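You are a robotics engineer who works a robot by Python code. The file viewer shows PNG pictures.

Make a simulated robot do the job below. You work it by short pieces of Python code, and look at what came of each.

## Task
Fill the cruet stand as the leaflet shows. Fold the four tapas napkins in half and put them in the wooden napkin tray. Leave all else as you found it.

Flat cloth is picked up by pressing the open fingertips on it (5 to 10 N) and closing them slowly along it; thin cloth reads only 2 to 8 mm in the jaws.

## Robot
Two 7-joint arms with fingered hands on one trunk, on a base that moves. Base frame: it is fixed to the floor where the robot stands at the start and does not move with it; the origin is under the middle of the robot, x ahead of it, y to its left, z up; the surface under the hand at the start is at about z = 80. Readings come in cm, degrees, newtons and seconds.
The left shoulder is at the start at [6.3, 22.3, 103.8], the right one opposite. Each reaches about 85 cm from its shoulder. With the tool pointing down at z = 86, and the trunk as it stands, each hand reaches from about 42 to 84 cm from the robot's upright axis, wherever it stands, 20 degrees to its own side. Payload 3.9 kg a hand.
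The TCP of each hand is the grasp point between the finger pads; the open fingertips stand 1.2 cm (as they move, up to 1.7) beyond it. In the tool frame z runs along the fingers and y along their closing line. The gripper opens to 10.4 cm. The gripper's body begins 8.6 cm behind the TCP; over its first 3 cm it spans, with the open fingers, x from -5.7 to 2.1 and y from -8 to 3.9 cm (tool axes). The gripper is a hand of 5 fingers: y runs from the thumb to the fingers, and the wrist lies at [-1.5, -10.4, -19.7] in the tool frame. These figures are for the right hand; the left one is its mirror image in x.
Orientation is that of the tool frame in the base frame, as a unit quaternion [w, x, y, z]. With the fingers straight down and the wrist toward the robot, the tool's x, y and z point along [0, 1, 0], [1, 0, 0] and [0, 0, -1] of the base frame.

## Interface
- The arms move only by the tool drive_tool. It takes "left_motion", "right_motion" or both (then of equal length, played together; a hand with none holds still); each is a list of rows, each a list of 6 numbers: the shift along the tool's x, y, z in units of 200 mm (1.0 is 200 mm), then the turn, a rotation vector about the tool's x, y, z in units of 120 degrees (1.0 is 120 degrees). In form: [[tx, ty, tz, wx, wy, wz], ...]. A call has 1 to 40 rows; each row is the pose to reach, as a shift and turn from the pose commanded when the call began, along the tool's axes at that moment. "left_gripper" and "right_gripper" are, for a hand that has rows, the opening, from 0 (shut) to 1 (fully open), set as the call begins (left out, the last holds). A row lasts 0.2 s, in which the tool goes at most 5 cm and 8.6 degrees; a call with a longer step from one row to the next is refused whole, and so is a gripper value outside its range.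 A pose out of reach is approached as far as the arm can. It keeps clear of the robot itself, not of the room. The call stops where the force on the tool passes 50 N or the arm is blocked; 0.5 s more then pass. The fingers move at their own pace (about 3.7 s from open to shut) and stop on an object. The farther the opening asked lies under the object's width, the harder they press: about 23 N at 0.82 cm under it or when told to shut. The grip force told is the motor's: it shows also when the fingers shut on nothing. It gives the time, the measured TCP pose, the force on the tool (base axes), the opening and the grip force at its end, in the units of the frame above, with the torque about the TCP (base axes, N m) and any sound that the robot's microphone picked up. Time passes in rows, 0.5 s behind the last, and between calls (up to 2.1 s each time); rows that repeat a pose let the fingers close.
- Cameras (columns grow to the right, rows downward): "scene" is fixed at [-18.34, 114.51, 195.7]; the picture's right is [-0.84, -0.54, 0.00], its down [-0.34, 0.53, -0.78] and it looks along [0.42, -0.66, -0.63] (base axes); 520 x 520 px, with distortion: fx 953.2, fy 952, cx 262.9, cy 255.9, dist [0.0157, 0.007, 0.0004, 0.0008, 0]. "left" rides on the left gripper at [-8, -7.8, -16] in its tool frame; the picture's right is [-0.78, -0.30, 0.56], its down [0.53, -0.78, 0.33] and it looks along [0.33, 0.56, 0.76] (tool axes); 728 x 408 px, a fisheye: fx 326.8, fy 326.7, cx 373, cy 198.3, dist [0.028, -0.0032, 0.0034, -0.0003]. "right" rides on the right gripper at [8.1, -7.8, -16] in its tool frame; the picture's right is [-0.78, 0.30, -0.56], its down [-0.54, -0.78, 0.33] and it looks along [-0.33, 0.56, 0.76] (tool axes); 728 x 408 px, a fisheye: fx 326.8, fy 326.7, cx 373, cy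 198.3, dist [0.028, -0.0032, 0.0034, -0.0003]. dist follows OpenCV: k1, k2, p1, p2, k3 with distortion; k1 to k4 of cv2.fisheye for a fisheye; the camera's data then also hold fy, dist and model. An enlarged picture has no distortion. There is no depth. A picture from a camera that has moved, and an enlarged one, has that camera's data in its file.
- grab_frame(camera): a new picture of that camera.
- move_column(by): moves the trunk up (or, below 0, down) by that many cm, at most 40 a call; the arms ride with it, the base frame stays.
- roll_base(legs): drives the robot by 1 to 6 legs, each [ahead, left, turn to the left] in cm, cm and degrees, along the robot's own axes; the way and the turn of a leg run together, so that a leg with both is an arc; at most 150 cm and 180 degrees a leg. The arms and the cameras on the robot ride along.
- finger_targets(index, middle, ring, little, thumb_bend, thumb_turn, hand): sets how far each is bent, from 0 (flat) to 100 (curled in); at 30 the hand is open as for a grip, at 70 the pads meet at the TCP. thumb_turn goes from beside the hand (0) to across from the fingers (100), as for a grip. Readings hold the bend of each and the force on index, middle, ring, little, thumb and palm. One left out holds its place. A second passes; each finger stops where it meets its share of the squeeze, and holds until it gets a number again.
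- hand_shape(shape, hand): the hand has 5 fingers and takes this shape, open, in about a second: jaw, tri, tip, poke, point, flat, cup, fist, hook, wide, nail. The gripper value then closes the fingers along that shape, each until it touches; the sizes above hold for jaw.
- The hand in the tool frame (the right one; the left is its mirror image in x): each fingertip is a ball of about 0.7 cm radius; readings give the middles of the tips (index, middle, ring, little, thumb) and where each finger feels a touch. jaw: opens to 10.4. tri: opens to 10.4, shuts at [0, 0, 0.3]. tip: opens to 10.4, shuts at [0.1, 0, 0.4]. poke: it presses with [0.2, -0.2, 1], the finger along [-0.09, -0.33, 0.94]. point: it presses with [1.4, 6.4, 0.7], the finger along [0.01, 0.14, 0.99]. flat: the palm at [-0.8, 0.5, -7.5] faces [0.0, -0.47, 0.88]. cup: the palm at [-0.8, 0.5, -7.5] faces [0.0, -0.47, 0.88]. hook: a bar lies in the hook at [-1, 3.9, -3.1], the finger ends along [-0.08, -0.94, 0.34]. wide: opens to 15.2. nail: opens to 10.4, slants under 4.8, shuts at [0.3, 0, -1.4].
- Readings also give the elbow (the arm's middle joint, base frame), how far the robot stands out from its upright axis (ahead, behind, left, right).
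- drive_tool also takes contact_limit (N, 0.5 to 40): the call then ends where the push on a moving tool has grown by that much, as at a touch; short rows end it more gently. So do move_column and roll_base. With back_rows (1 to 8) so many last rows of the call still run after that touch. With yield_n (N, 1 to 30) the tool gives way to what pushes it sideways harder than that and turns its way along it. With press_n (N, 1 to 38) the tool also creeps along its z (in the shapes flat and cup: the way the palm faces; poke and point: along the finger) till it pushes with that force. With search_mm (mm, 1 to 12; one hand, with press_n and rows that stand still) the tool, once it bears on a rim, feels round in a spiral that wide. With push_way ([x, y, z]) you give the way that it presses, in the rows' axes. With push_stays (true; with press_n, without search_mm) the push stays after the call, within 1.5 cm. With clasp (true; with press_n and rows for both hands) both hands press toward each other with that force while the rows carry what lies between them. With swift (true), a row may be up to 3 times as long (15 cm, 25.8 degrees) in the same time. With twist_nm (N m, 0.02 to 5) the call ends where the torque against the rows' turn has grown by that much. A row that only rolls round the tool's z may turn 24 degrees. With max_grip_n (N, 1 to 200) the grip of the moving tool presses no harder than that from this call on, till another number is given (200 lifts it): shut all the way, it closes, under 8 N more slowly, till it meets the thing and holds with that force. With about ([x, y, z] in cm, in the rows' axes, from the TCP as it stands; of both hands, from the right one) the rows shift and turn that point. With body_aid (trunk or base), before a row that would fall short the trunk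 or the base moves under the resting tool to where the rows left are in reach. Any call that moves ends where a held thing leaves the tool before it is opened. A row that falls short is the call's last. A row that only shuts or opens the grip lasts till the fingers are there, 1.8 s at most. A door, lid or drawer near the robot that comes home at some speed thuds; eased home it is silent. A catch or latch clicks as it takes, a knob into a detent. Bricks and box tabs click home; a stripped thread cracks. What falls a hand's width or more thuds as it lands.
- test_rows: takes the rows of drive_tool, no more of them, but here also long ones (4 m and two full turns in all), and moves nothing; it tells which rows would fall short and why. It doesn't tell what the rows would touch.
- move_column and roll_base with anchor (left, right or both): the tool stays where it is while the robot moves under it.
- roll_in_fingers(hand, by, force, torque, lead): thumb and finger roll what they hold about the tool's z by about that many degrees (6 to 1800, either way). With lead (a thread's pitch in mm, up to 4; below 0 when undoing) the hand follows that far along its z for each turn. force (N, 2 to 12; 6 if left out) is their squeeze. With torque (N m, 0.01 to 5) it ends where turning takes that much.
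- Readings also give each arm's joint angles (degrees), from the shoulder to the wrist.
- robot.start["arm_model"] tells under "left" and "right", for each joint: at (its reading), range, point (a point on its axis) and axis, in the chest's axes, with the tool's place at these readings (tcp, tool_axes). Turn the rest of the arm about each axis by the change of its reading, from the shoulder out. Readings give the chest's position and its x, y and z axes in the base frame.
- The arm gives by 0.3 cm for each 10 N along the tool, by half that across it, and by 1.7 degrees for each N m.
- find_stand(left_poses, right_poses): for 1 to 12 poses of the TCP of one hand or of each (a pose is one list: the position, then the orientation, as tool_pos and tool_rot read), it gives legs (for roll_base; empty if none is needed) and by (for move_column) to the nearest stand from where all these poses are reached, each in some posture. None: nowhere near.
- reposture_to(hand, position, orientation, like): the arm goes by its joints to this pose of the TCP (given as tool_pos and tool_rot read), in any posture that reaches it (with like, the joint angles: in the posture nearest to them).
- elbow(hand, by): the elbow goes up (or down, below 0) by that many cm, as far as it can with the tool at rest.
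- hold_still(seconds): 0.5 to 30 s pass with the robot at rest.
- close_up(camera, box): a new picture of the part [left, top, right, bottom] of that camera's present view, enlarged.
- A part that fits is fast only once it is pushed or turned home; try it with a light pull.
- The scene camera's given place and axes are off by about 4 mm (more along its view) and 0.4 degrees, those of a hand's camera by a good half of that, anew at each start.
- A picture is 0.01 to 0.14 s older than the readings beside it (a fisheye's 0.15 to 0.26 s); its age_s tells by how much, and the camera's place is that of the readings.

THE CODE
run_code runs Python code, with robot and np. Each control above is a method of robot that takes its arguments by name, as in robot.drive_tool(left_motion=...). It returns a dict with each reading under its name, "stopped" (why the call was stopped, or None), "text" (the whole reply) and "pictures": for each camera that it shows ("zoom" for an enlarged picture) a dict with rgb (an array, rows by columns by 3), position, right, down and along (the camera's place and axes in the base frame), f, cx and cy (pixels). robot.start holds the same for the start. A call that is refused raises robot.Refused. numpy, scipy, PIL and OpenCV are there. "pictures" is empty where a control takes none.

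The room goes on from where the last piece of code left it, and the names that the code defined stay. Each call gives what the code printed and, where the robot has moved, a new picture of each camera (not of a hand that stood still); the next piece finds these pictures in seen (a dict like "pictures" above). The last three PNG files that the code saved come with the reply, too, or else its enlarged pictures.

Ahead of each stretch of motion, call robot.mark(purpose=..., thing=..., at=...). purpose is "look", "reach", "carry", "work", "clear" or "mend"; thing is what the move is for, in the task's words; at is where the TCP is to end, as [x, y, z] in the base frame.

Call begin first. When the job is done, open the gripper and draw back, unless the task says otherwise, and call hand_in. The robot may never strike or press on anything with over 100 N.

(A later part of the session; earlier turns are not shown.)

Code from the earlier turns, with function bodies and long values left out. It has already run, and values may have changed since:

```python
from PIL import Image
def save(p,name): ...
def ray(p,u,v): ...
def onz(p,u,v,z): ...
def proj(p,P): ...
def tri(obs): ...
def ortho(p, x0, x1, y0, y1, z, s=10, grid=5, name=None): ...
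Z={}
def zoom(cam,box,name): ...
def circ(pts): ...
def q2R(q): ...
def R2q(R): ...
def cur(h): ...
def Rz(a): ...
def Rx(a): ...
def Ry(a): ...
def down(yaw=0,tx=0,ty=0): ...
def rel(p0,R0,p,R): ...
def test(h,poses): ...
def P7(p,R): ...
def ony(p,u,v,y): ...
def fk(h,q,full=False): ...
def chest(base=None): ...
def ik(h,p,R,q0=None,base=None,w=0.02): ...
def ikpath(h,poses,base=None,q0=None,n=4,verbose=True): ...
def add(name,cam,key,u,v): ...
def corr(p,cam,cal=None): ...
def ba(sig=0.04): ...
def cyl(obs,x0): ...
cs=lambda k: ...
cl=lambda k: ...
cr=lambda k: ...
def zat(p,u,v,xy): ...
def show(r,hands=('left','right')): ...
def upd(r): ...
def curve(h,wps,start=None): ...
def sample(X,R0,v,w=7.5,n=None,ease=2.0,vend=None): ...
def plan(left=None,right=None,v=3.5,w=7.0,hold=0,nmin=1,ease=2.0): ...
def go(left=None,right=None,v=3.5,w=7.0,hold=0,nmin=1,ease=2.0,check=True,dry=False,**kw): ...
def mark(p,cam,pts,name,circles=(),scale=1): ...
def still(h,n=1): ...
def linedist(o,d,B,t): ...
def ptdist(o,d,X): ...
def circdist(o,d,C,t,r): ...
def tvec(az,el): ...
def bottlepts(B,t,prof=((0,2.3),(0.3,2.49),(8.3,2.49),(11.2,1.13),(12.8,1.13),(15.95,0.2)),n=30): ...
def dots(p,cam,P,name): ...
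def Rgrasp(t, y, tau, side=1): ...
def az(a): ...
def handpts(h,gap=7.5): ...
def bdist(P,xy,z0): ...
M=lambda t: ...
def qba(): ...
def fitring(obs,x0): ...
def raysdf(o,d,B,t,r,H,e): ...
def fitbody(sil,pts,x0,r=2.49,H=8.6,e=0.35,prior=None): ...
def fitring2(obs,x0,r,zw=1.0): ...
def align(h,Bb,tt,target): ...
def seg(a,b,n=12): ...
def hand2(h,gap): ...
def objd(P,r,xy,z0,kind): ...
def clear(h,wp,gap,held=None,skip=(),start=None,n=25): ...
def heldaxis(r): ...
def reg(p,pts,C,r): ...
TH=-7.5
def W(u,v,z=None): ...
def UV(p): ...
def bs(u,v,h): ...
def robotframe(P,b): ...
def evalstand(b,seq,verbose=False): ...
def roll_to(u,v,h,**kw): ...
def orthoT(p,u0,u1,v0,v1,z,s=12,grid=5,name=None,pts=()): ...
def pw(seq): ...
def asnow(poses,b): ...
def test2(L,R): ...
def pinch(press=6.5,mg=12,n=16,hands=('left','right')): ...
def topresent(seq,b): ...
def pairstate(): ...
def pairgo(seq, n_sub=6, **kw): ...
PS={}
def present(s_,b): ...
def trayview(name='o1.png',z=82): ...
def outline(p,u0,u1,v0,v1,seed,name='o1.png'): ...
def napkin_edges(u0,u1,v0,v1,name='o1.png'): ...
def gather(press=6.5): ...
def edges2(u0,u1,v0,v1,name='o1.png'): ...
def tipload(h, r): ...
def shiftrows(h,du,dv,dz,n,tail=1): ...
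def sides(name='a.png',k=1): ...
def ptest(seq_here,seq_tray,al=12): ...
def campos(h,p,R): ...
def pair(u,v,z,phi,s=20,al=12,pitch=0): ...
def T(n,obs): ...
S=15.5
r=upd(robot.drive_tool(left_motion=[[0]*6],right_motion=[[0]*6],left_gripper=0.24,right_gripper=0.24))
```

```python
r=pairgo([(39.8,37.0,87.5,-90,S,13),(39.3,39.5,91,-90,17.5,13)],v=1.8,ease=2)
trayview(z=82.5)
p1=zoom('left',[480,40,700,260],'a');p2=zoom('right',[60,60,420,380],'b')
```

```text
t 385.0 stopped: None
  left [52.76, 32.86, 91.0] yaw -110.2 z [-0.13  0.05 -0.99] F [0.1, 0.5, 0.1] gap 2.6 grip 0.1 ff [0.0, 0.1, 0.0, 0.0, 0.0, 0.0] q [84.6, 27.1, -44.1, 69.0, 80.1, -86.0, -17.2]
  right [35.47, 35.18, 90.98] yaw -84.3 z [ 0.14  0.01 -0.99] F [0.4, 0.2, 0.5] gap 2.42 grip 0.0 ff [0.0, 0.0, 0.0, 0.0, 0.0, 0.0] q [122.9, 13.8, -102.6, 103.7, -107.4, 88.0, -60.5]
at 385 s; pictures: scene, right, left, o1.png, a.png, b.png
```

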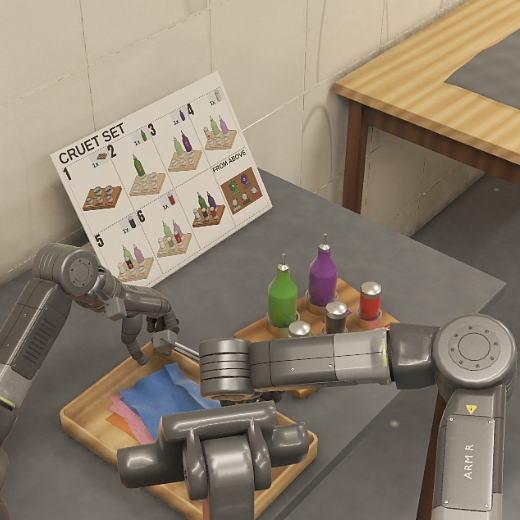

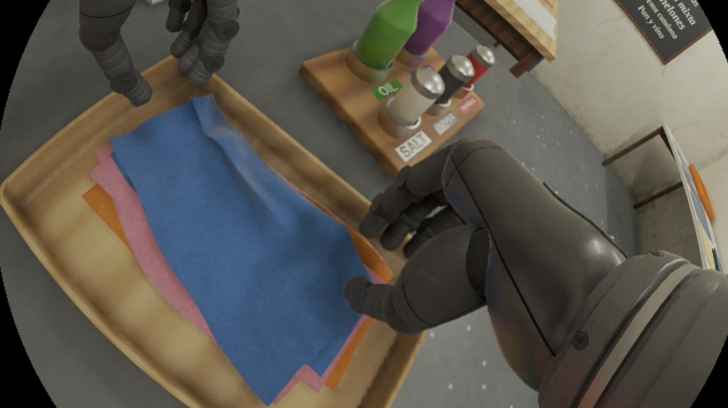

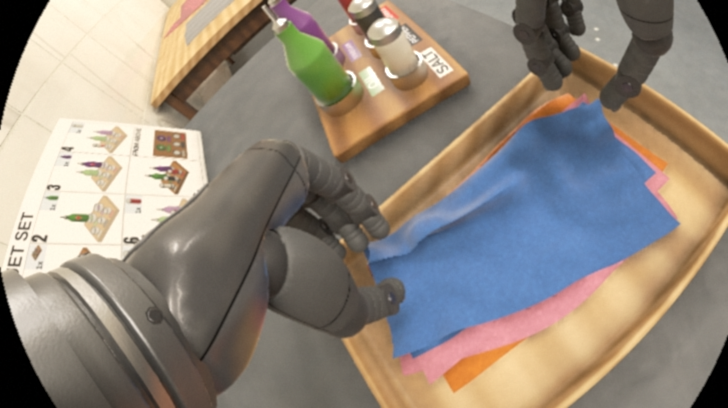

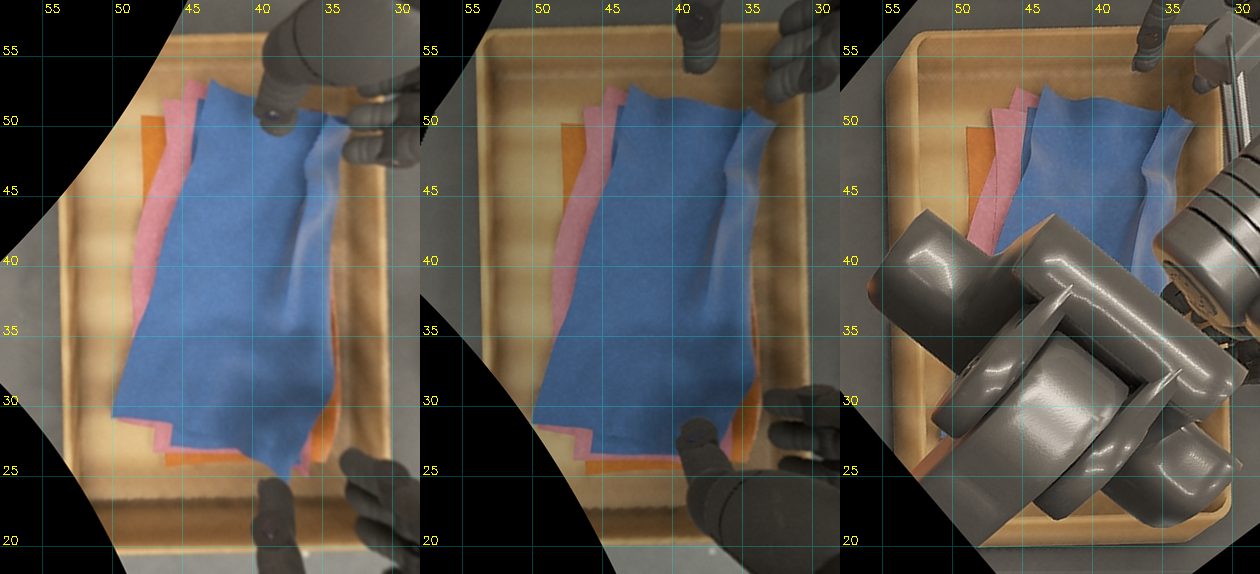

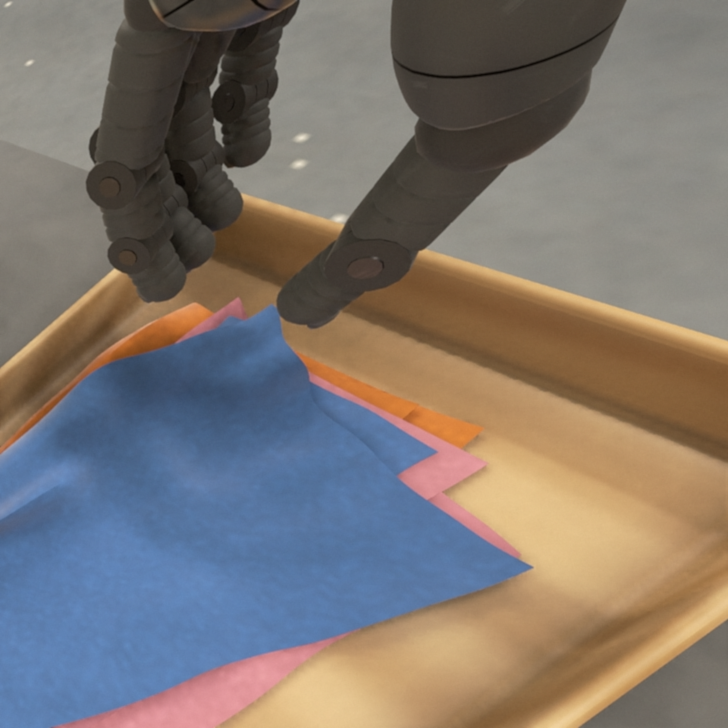

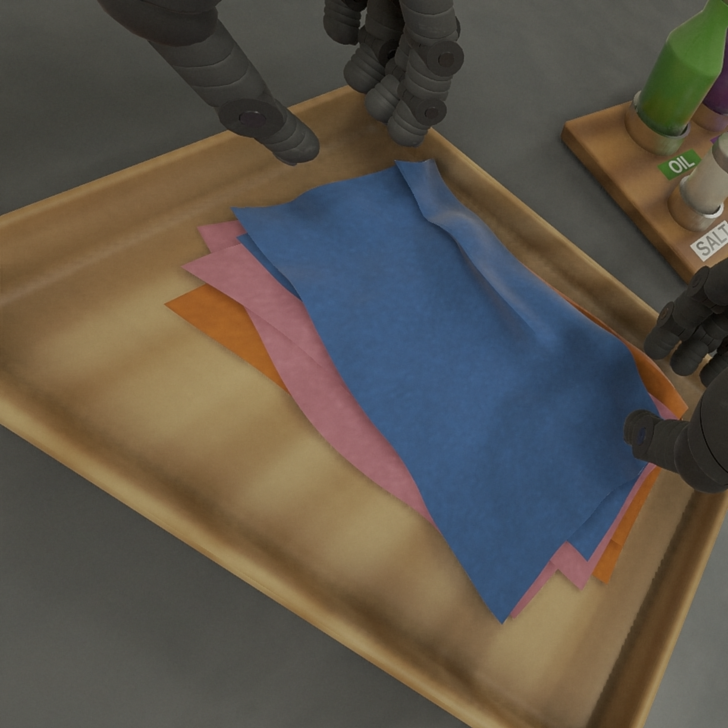

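```python
A=corr(Z['a'],'left');B=corr(Z['b'],'right')
T('top corner',[(A,532,568),(B,503,624)]);T('bottom corner',[(A,438,452),(B,586,560)]);T('cross',[(A,400,476),(B,567,541)]);T('pink top',[(A,486,464),(B,580,588)]);T('orange',[(A,484,428),(B,606,583)]);T('kink',[(A,312,400),(B,637,480)])
def onu(p,x,y,u):
    o,d=ray(p,x,y);ou=UV(o)[0];du=UV(o+d*10)[0]-ou;X=o+d*10*(u-ou)/du;return UV(X),round(X[2],2)
for xy in [(308,372),(283,335),(278,305),(245,318)]:
    print(xy,[onu(A,*xy,u) for u in (26,26.7,27.4)])
print([onu(A,95,373,u) for u in (31.5,32.3,33)])
```

```text
top corner [28.3  50.21] 80.9 [0.05 0.05]
bottom corner [26.3  45.79] 81.1 [0.06 0.06]
cross [27.83 45.64] 81.1 [0.09 0.09]
pink top [25.7  47.02] 80.9 [0.06 0.06]
orange [24.53 46.07] 81.0 [0.05 0.05]
kink [25.72 40.57] 79.8 [0.53 0.53]
(308, 372) [(array([26.  , 40.54]), np.float64(81.53)), (array([26.7 , 40.84]), np.float64(82.55)), (array([27.4 , 41.14]), np.float64(83.57))]
(283, 335) [(array([26.  , 39.08]), np.float64(82.97)), (array([26.7 , 39.44]), np.float64(83.93)), (array([27.4, 39.8]), np.float64(84.9))]
(278, 305) [(array([26. , 38.5]), np.float64(84.46)), (array([26.7 , 38.88]), np.float64(85.37)), (array([27.4 , 39.26]), np.float64(86.28))]
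(245, 318) [(array([26.  , 37.34]), np.float64(82.92)), (array([26.7 , 37.77]), np.float64(83.89)), (array([27.4, 38.2]), np.float64(84.86))]
[(array([31.5 , 34.32]), np.float64(82.37)), (array([32.3 , 35.21]), np.float64(84.0)), (array([33., 36.]), np.float64(85.42))]
at 385 s; pictures: none, as the robot has not moved
```

```python
RR=down(TH-88,0,0)
robot.mark(purpose="reach",thing="blue napkin's standing fold",at=[float(x) for x in W(27.8,37.4,83.6)])
r=go(right=[(W(28.2,37.6,87),RR),(W(27.8,37.4,83.7),RR)],v=1.8,ease=2,right_gripper=0.38)
p1=zoom('left',[500,60,660,200],'a')
r=upd(robot.drive_tool(right_motion=[[0]*6]*2,right_gripper=0,max_grip_n=10));show(r,['right'])
p1=zoom('left',[500,60,660,200],'b')
trayview(z=81.3)
```

```text
t 386.7 stopped: None
  right [32.39, 33.5, 83.78] yaw -95.7 z [-0. -0. -1.] F [0.2, 0.2, 0.5] gap 3.75 grip 0.1 ff [0.0, 0.0, 0.0, 0.0, 0.1, 0.0] q [117.2, 10.4, -109.2, 99.8, -106.7, 93.5, -53.4]
t 389.0 stopped: None
  right [32.38, 33.48, 83.79] yaw -95.7 z [-0. -0. -1.] F [0.3, 0.3, 0.7] gap 0.0 grip 10.1 ff [0.0, 0.0, 0.1, 0.0, 0.0, 0.0] q [117.2, 10.4, -109.2, 99.8, -106.7, 93.5, -53.4]
at 389 s; pictures: scene, right, a.png, b.png, o1.png
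```

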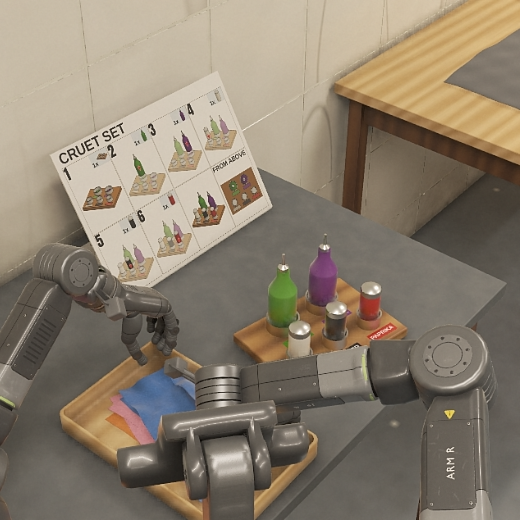

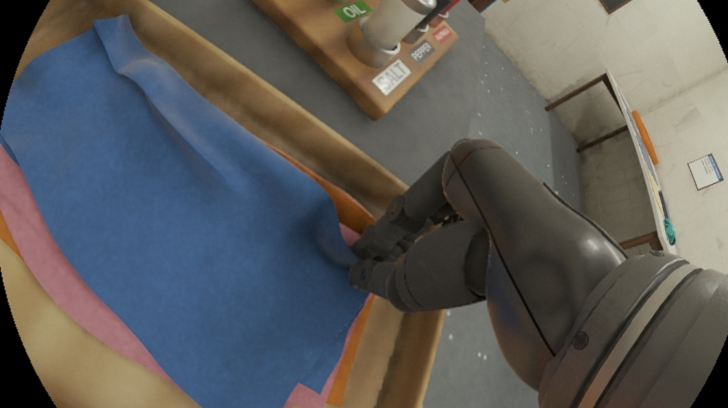

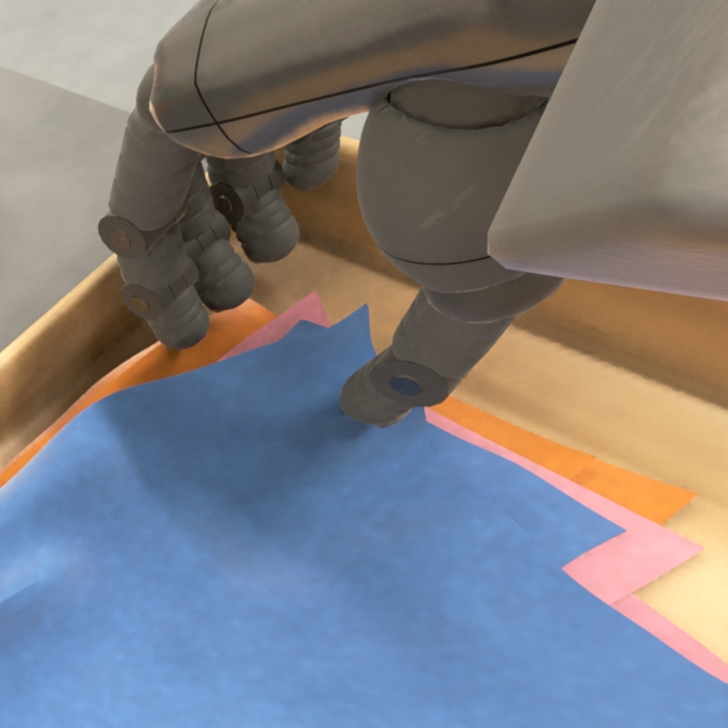

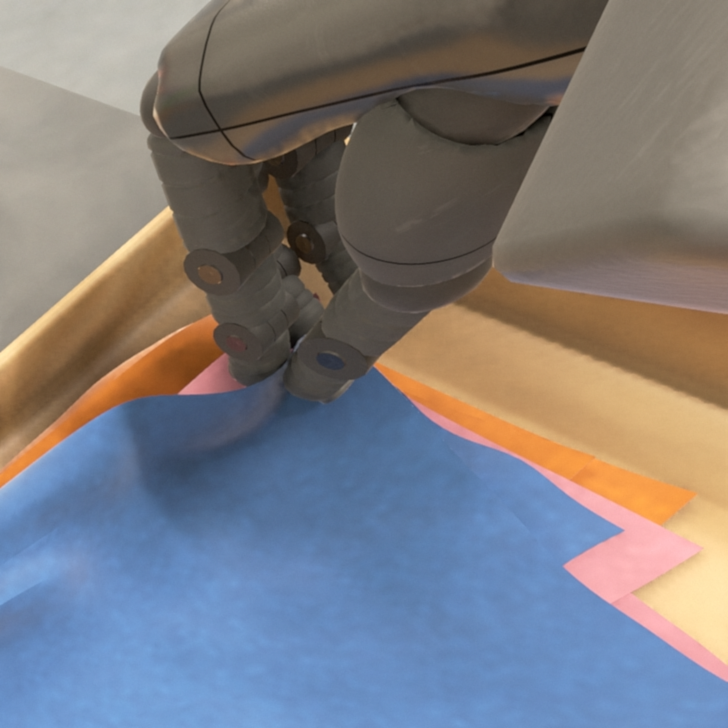

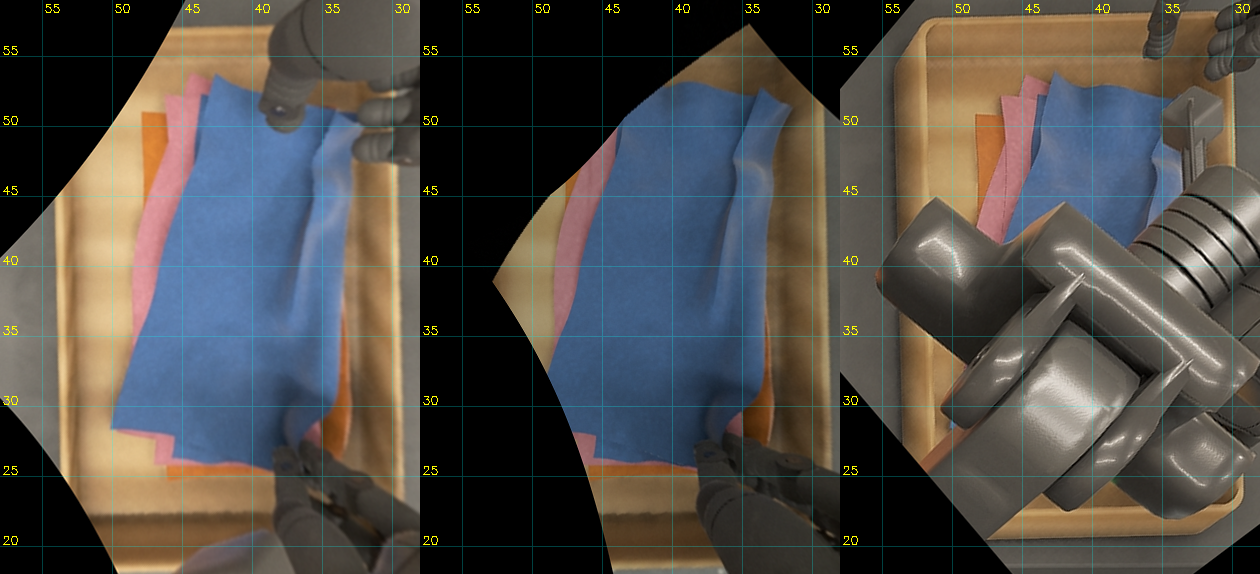

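```python
robot.mark(purpose="work",thing="even up the blue napkin's fold",at=[float(x) for x in W(27.3,34.0,83.3)])
r=go(right=[(W(27.55,35.7,83.65),RR),(W(27.3,34.0,83.3),RR)],v=0.7,ease=1.5,contact_limit=3)
p1=zoom('left',[500,40,700,240],'b')
trayview(z=81.3)
```

```text
t 391.2 stopped: stopped in row 7 (right hand): the force on the tool changed by as much as was asked; the commanded pose now lies on the row's line, as far along as the tool got
  right [31.68, 30.74, 83.4] yaw -95.7 z [ 0.  0. -1.] F [0.4, 0.1, 0.9] gap 0.0 grip 10.4 ff [0.0, 0.1, 0.0, 0.0, 0.0, 0.0] q [117.5, 13.2, -111.1, 98.6, -107.6, 90.3, -56.6]
at 391 s; pictures: scene, right, b.png, o1.png
```

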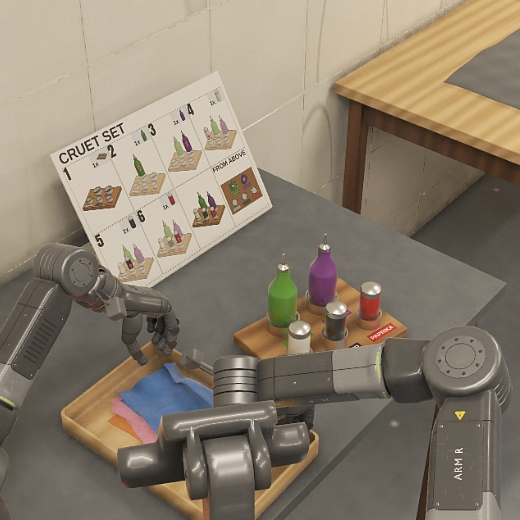

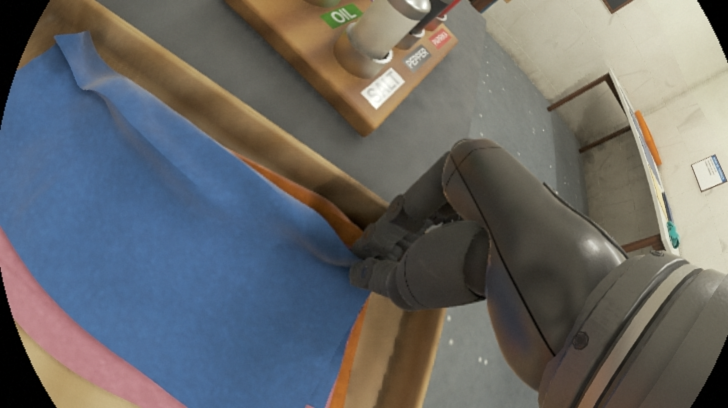

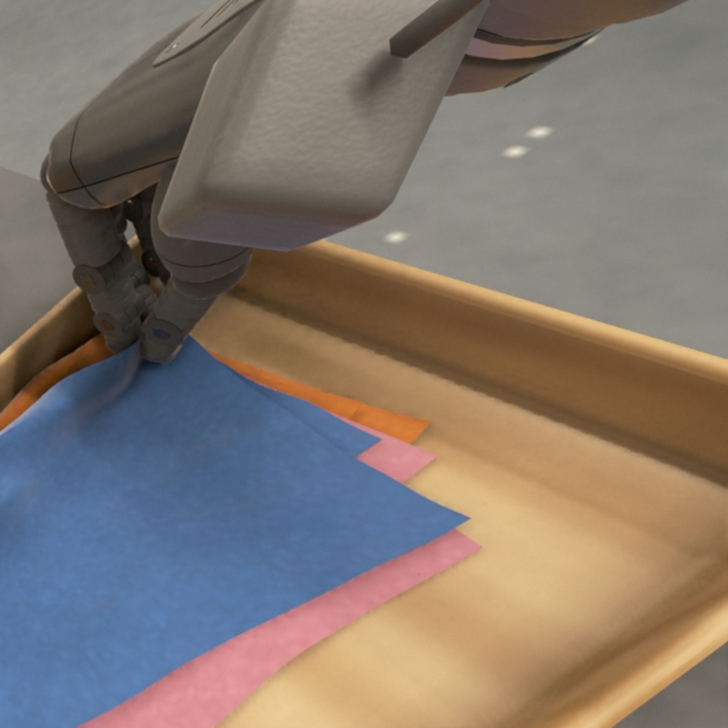

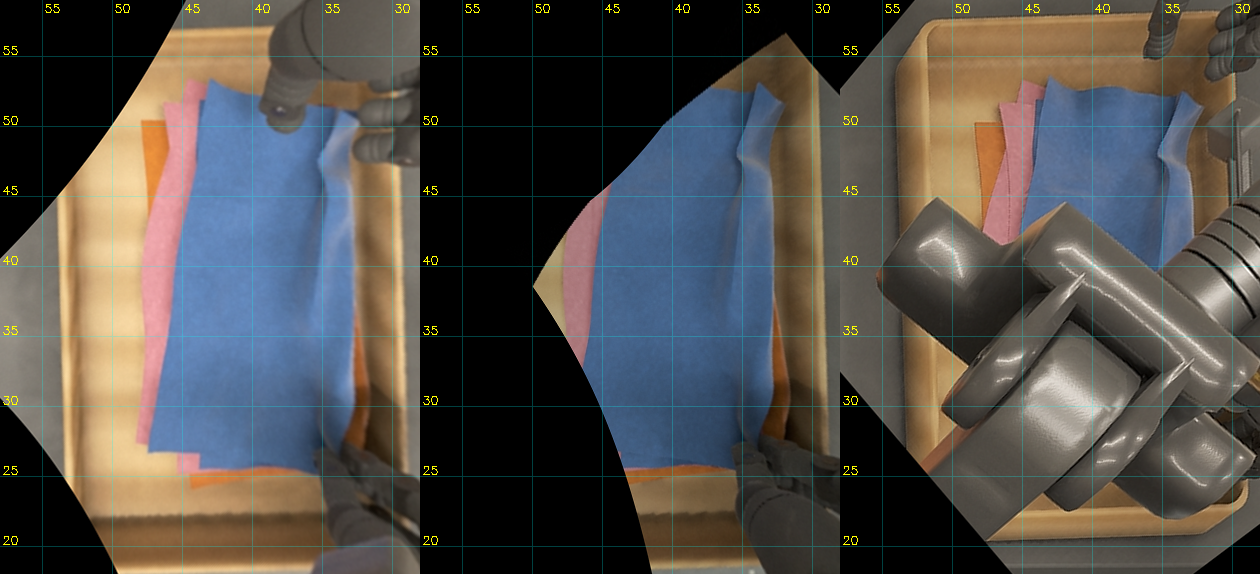

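```python
robot.mark(purpose="clear",thing="blue napkin",at=[float(x) for x in W(29.5,40,91)])
r=upd(robot.drive_tool(right_motion=shiftrows('right',0,0.5,0.3,1,0)))
r=go(right=[(W(27.5,35.6,84.2),RR),(W(27.8,36.2,86.5),RR),(W(29.5,40,91),down(TH-90+13,0,4))],v=1.5,ease=3,right_gripper=0.16)
trayview(z=81.3)
p1=zoom('left',[480,40,700,260],'a');p2=zoom('right',[60,60,420,380],'b')
```

```text
t 394.1 stopped: None
  right [34.5, 35.84, 91.06] yaw -84.5 z [ 0.07  0.01 -1.  ] F [0.5, 0.2, 0.8] gap 1.71 grip 0.0 ff [0.0, 0.1, 0.0, 0.0, 0.1, 0.0] q [124.2, 12.2, -103.1, 103.1, -104.2, 90.8, -62.2]
at 394 s; pictures: scene, right, o1.png, a.png, b.png
```

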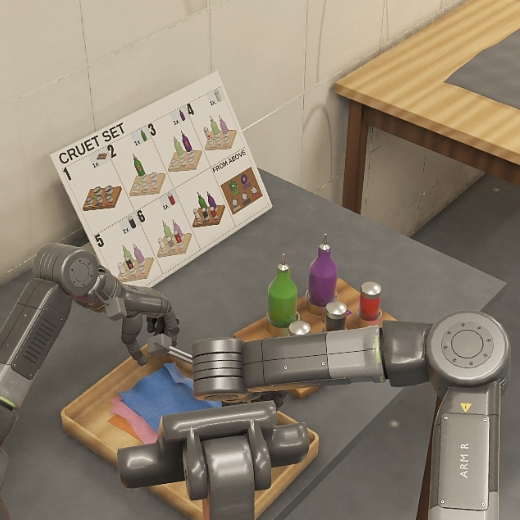

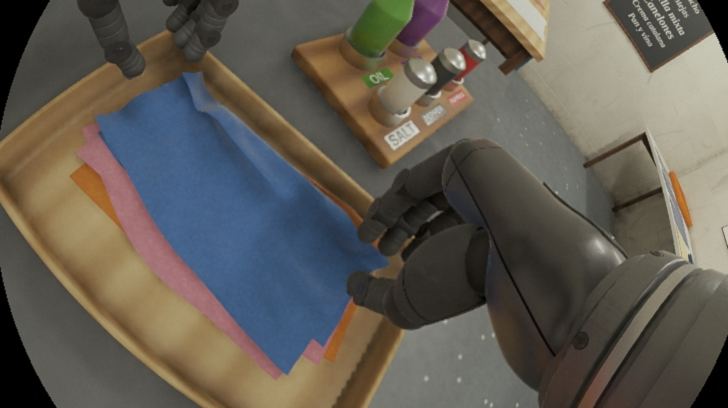

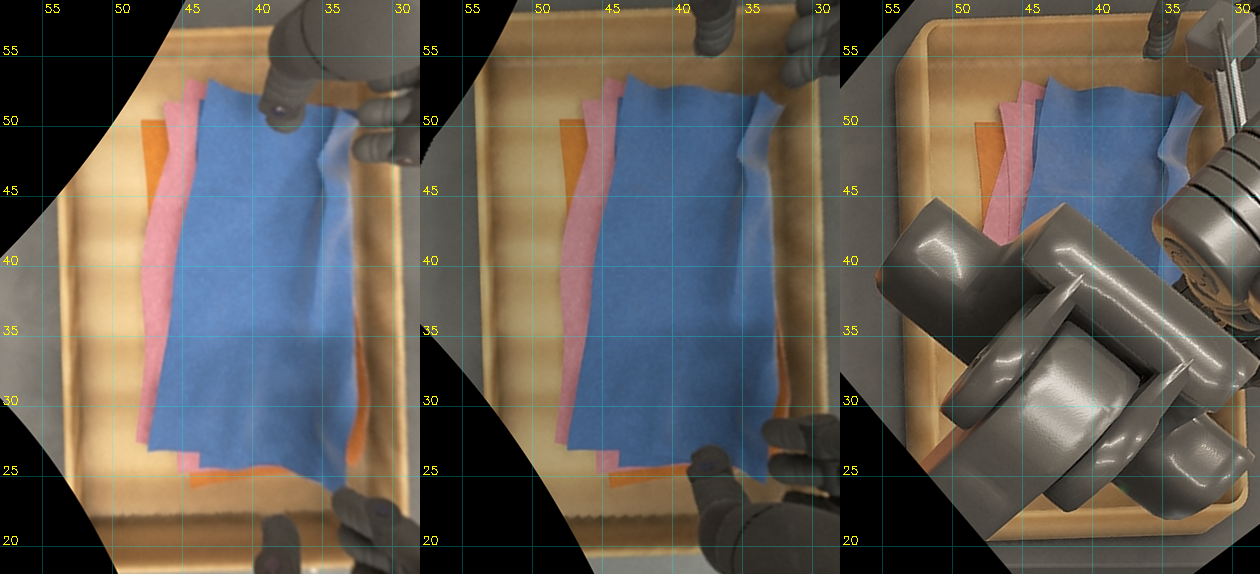

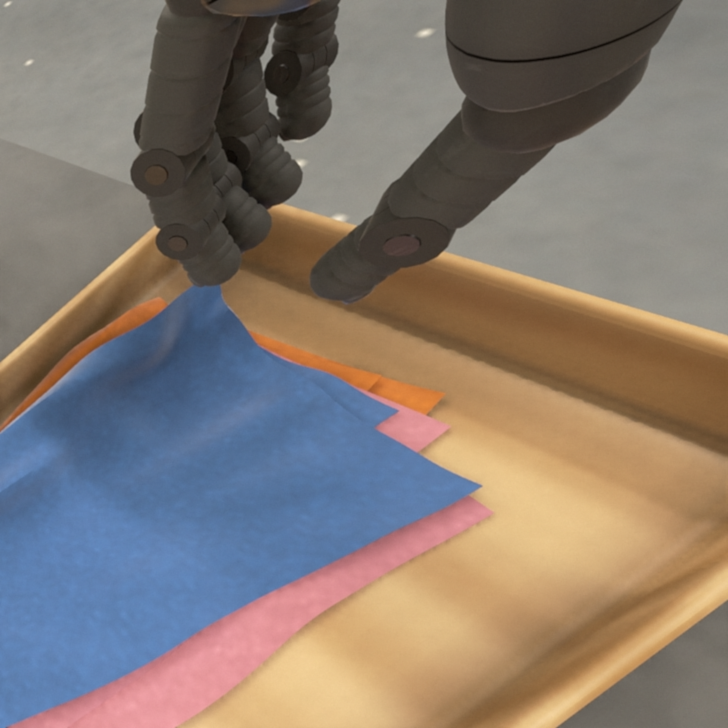

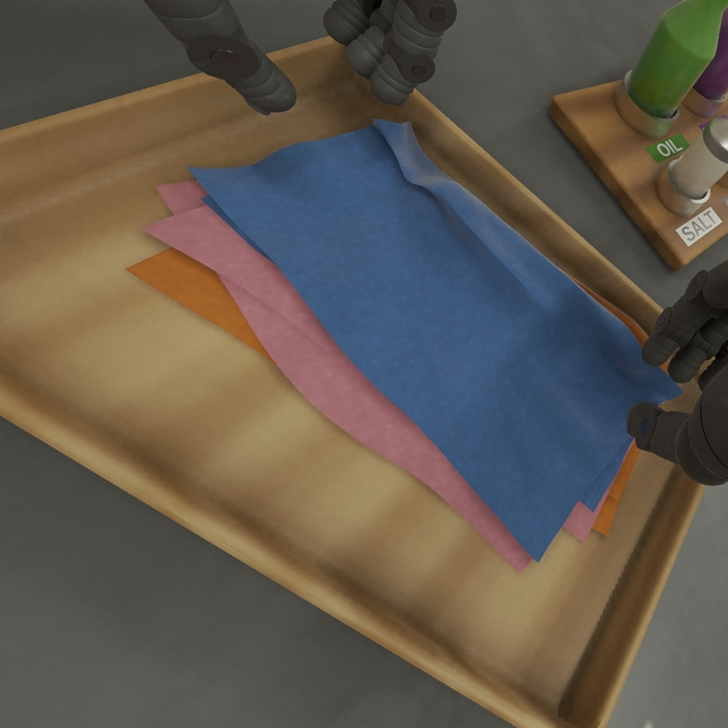

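```python
B4=(-2,92,5)
robot.mark(purpose="reach",thing="white napkin",at=[float(x) for x in W(67,102,89)])
r=roll_to(*B4)
print(pairstate())
PS['lean']=0;PS['tail']=[12,0]
pairgo([(66,102,89,0,20)],v=2.6,w=6,ease=2,dry=True)
```

```text
base [9.94, 91.51, -2.5] uv [-2.09 92.02] 5.0
t 397.4 stopped: None
  left [73.83, 102.59, 90.99] yaw -54.9 z [-0.11 -0.08 -0.99] F [-0.2, 0.6, 0.1] gap 2.6 grip 0.0 ff [0.0, 0.0, 0.1, 0.0, 0.1, 0.1] q [84.6, 27.0, -44.1, 69.0, 80.1, -86.0, -17.2]
  right [60.98, 89.31, 91.03] yaw -29.2 z [ 0.03  0.06 -1.  ] F [-0.1, 0.6, 0.6] gap 1.71 grip 0.1 ff [0.0, 0.0, 0.0, 0.0, 0.0, 0.0] q [124.2, 12.1, -103.1, 103.1, -104.1, 90.8, -62.2]
(np.float64(54.30435273738774), np.float64(103.92725243540968), np.float64(91.00999999999999), np.float64(-36.55721540041974), np.float64(18.479245114452052))
9 rows every row is in reach
left fingertips at the last pose, as now bent (base frame): [[81.7, 101.2, 88.6], [82.3, 102.8, 88.6], [82.9, 104.4, 89.0], [83.6, 105.7, 90.2], [78.1, 103.1, 88.7]]
right fingertips at the last pose, as now bent (base frame): [[79.0, 83.2, 88.6], [79.1, 81.5, 88.6], [79.3, 79.8, 89.0], [79.6, 78.4, 90.2], [75.7, 82.4, 88.7]]
at 397 s; pictures: scene, right, left
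```

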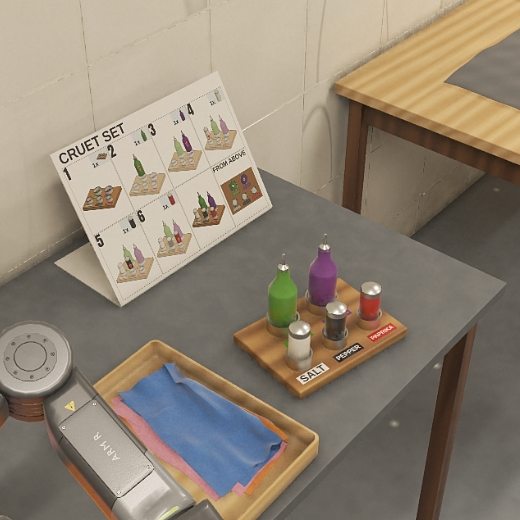

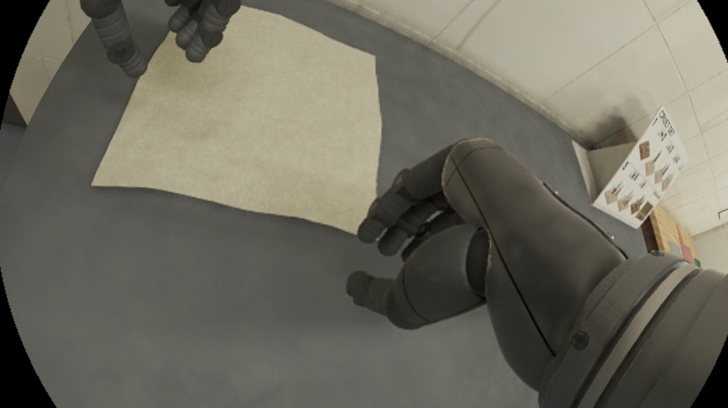

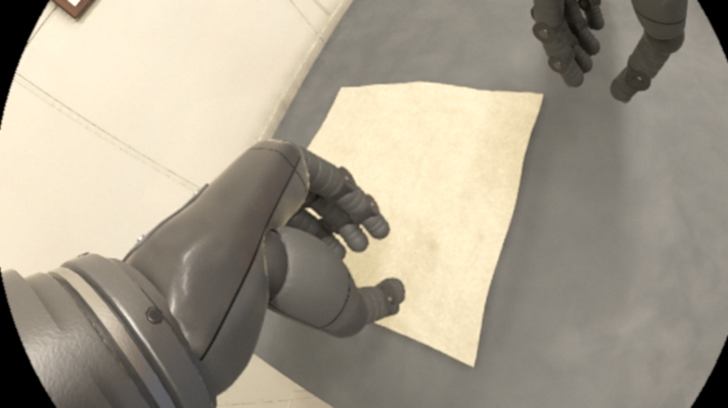

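```python
PS['tail']=[13,0]
r=pairgo([(67.5,102,87.5,0,20)],v=2.6,w=6,ease=2,left_gripper=0.58,right_gripper=0.58)
edges2(50,86,83,121)
```

```text
t 399.7 stopped: None
  left [81.55, 102.2, 87.52] yaw -19.6 z [-0.01  0.   -1.  ] F [0.0, 1.1, 0.7] gap 5.98 grip 0.0 ff [0.0, 0.0, 0.0, 0.0, 0.0, 0.0] q [85.6, 20.9, -51.6, 65.2, 51.5, -76.7, 15.6]
  right [79.0, 82.28, 87.55] yaw 4.6 z [-0. -0. -1.] F [-0.2, 0.6, 0.4] gap 5.92 grip 0.1 ff [0.1, 0.0, 0.0, 0.0, 0.0, 0.0] q [112.1, 17.7, -103.6, 68.6, -104.2, 58.9, -128.8]
at 400 s; pictures: scene, right, left, o1.png
```

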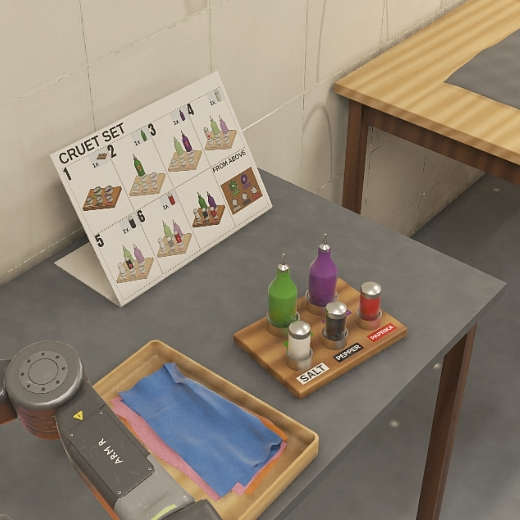

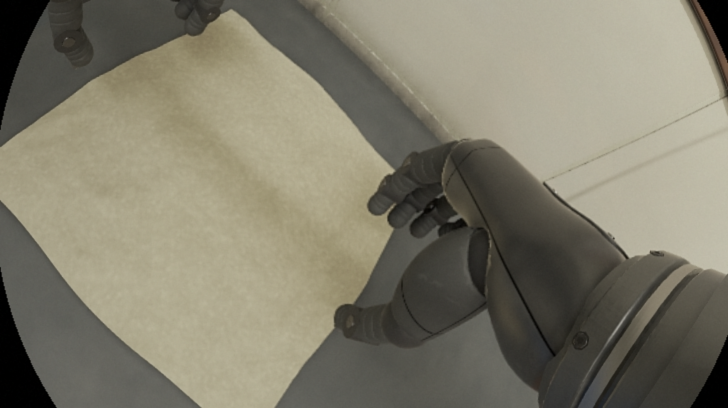

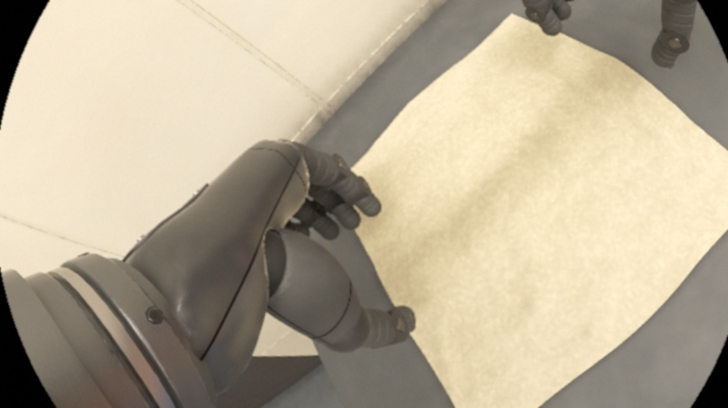

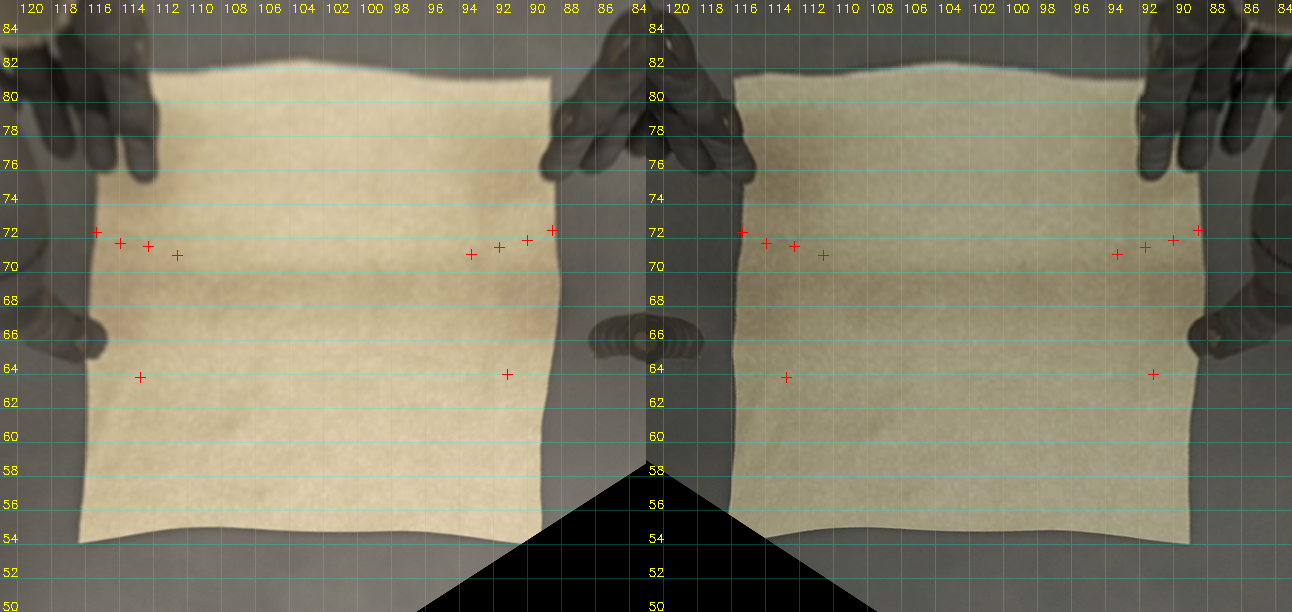

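```python
RL=down(TH-12,-3.2);RR=down(TH+12,-2.6)
robot.mark(purpose="reach",thing="white napkin",at=[float(x) for x in W(68,102.2,81.4)])
r=go(left=[(W(68.1,111.7,84),RL),(W(68.1,111.7,81.7),RL)],right=[(W(67.8,92.7,84),RR),(W(67.8,92.7,81.7),RR)],v=2.0,ease=2.5)
robot.mark(purpose="work",thing="push up a ridge along the white napkin's middle",at=[float(x) for x in W(70.6,102.2,81.4)])
r=upd(robot.drive_tool(left_motion=[[0]*6]*3,right_motion=[[0]*6]*3,press_n=6));print([tipload(h,r) for h in('left','right')])
r=upd(robot.drive_tool(left_motion=shiftrows('left',2.6,0,0,6,0),right_motion=shiftrows('right',2.6,0,0,6,0),press_n=6));show(r);print([tipload(h,r) for h in('left','right')])
def sides(name='a.png',k=1):
    ims=[]
    for h,o in (('left','right'),('right','left')):
        box=[70,0,230,110] if o=='right' else [530,0,690,110]
        p=robot.close_up(camera=o,box=box)['pictures']['zoom'];ims.append(p['rgb'][200:728])
    Image.fromarray(np.concatenate(ims,1)).save(name)
sides();edges2(50,86,83,121)
```

```text
t 401.3 stopped: None
  left [82.13, 101.8, 81.68] yaw -19.6 z [ 0.06 -0.02 -1.  ] F [-0.5, 0.5, 0.7] gap 5.98 grip 0.0 ff [0.0, 0.1, 0.1, 0.1, 0.0, 0.0] q [78.3, 22.0, -52.1, 67.6, 46.9, -67.8, 17.2]
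  right [79.29, 83.14, 81.67] yaw 4.5 z [ 0.05  0.01 -1.  ] F [0.0, 0.4, 0.5] gap 5.92 grip 0.0 ff [0.0, 0.0, 0.0, 0.1, 0.0, 0.0] q [107.1, 17.2, -106.7, 70.4, -113.2, 52.7, -120.8]
[(0.2201321716340647, 6.2), (0.2778692358899624, 6.2)]
t 404.0 stopped: None
  left [84.56, 101.42, 81.43] yaw -19.6 z [ 0.05 -0.02 -1.  ] F [-3.2, 1.1, 4.8] gap 6.01 grip 0.1 ff [0.0, 0.0, 0.0, 0.0, 0.2, 0.1] q [81.1, 17.3, -51.9, 56.4, 47.9, -64.8, 11.9]
  right [81.73, 82.84, 81.37] yaw 4.6 z [ 0.04  0.01 -1.  ] F [-3.5, 0.6, 5.7] gap 5.92 grip 0.1 ff [0.0, 0.0, 0.0, 0.1, 0.0, 0.0] q [105.0, 13.7, -105.5, 60.4, -109.1, 50.9, -128.6]
[(0.1601194282405486, 4.8), (0.27693824608196066, 5.7)]
at 404 s; pictures: scene, right, left, a.png, o1.png
```

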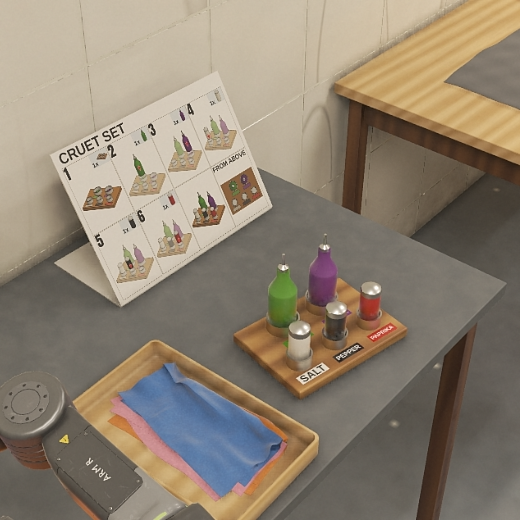

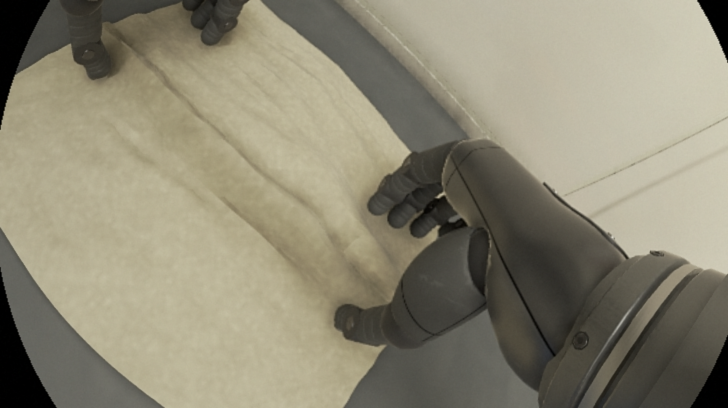

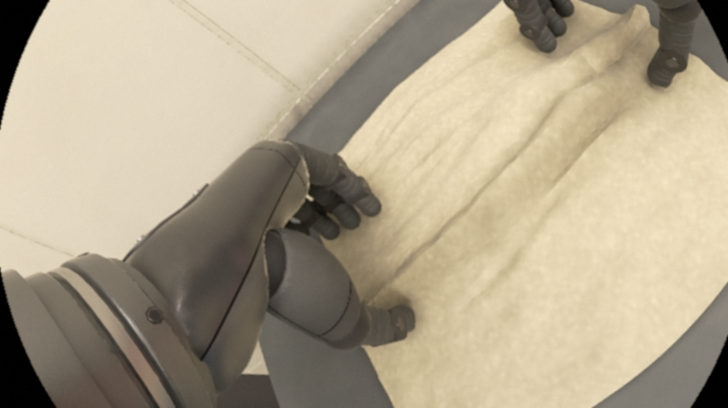

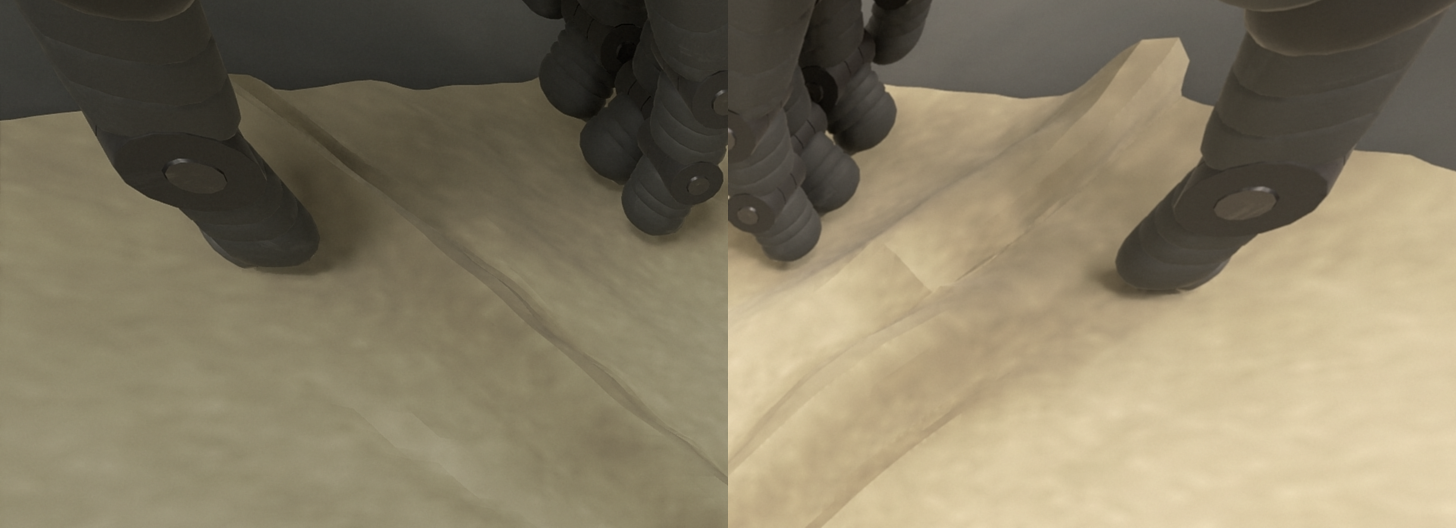

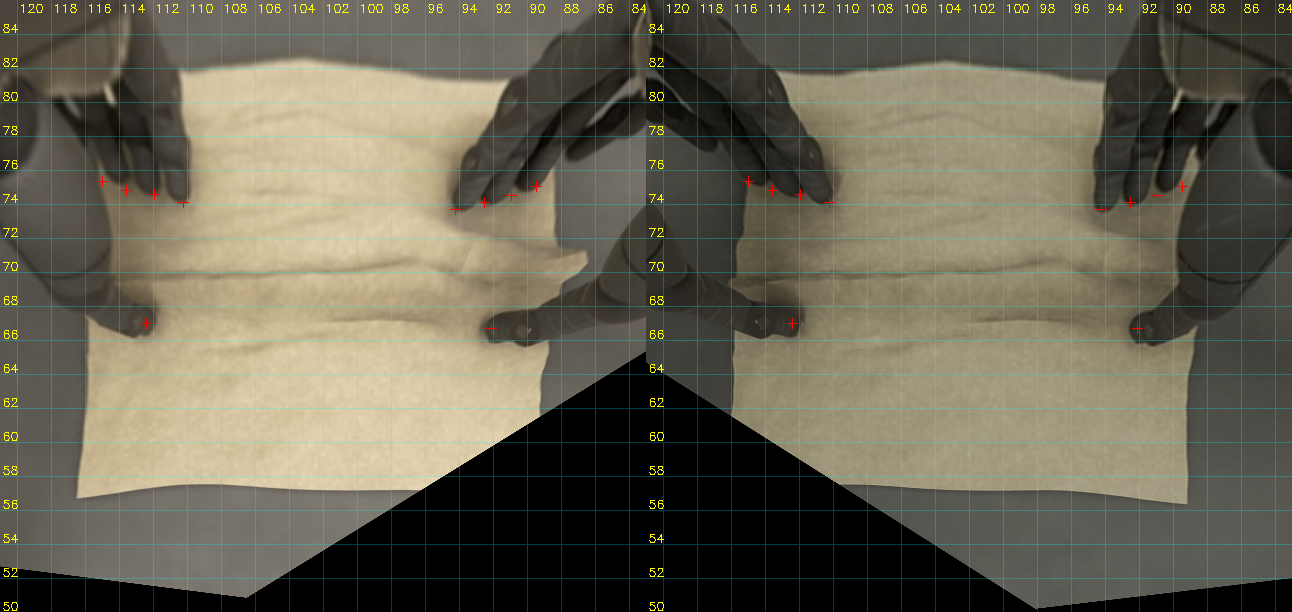

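```python
p1=zoom('right',[85,0,175,90],'a');p3=zoom('left',[340,220,460,340],'c')
Image.fromarray(np.concatenate([p1['rgb'],p3['rgb']],1)).save('o2.png')
```

```text
at 404 s; pictures: a.png, c.png, o2.png
```

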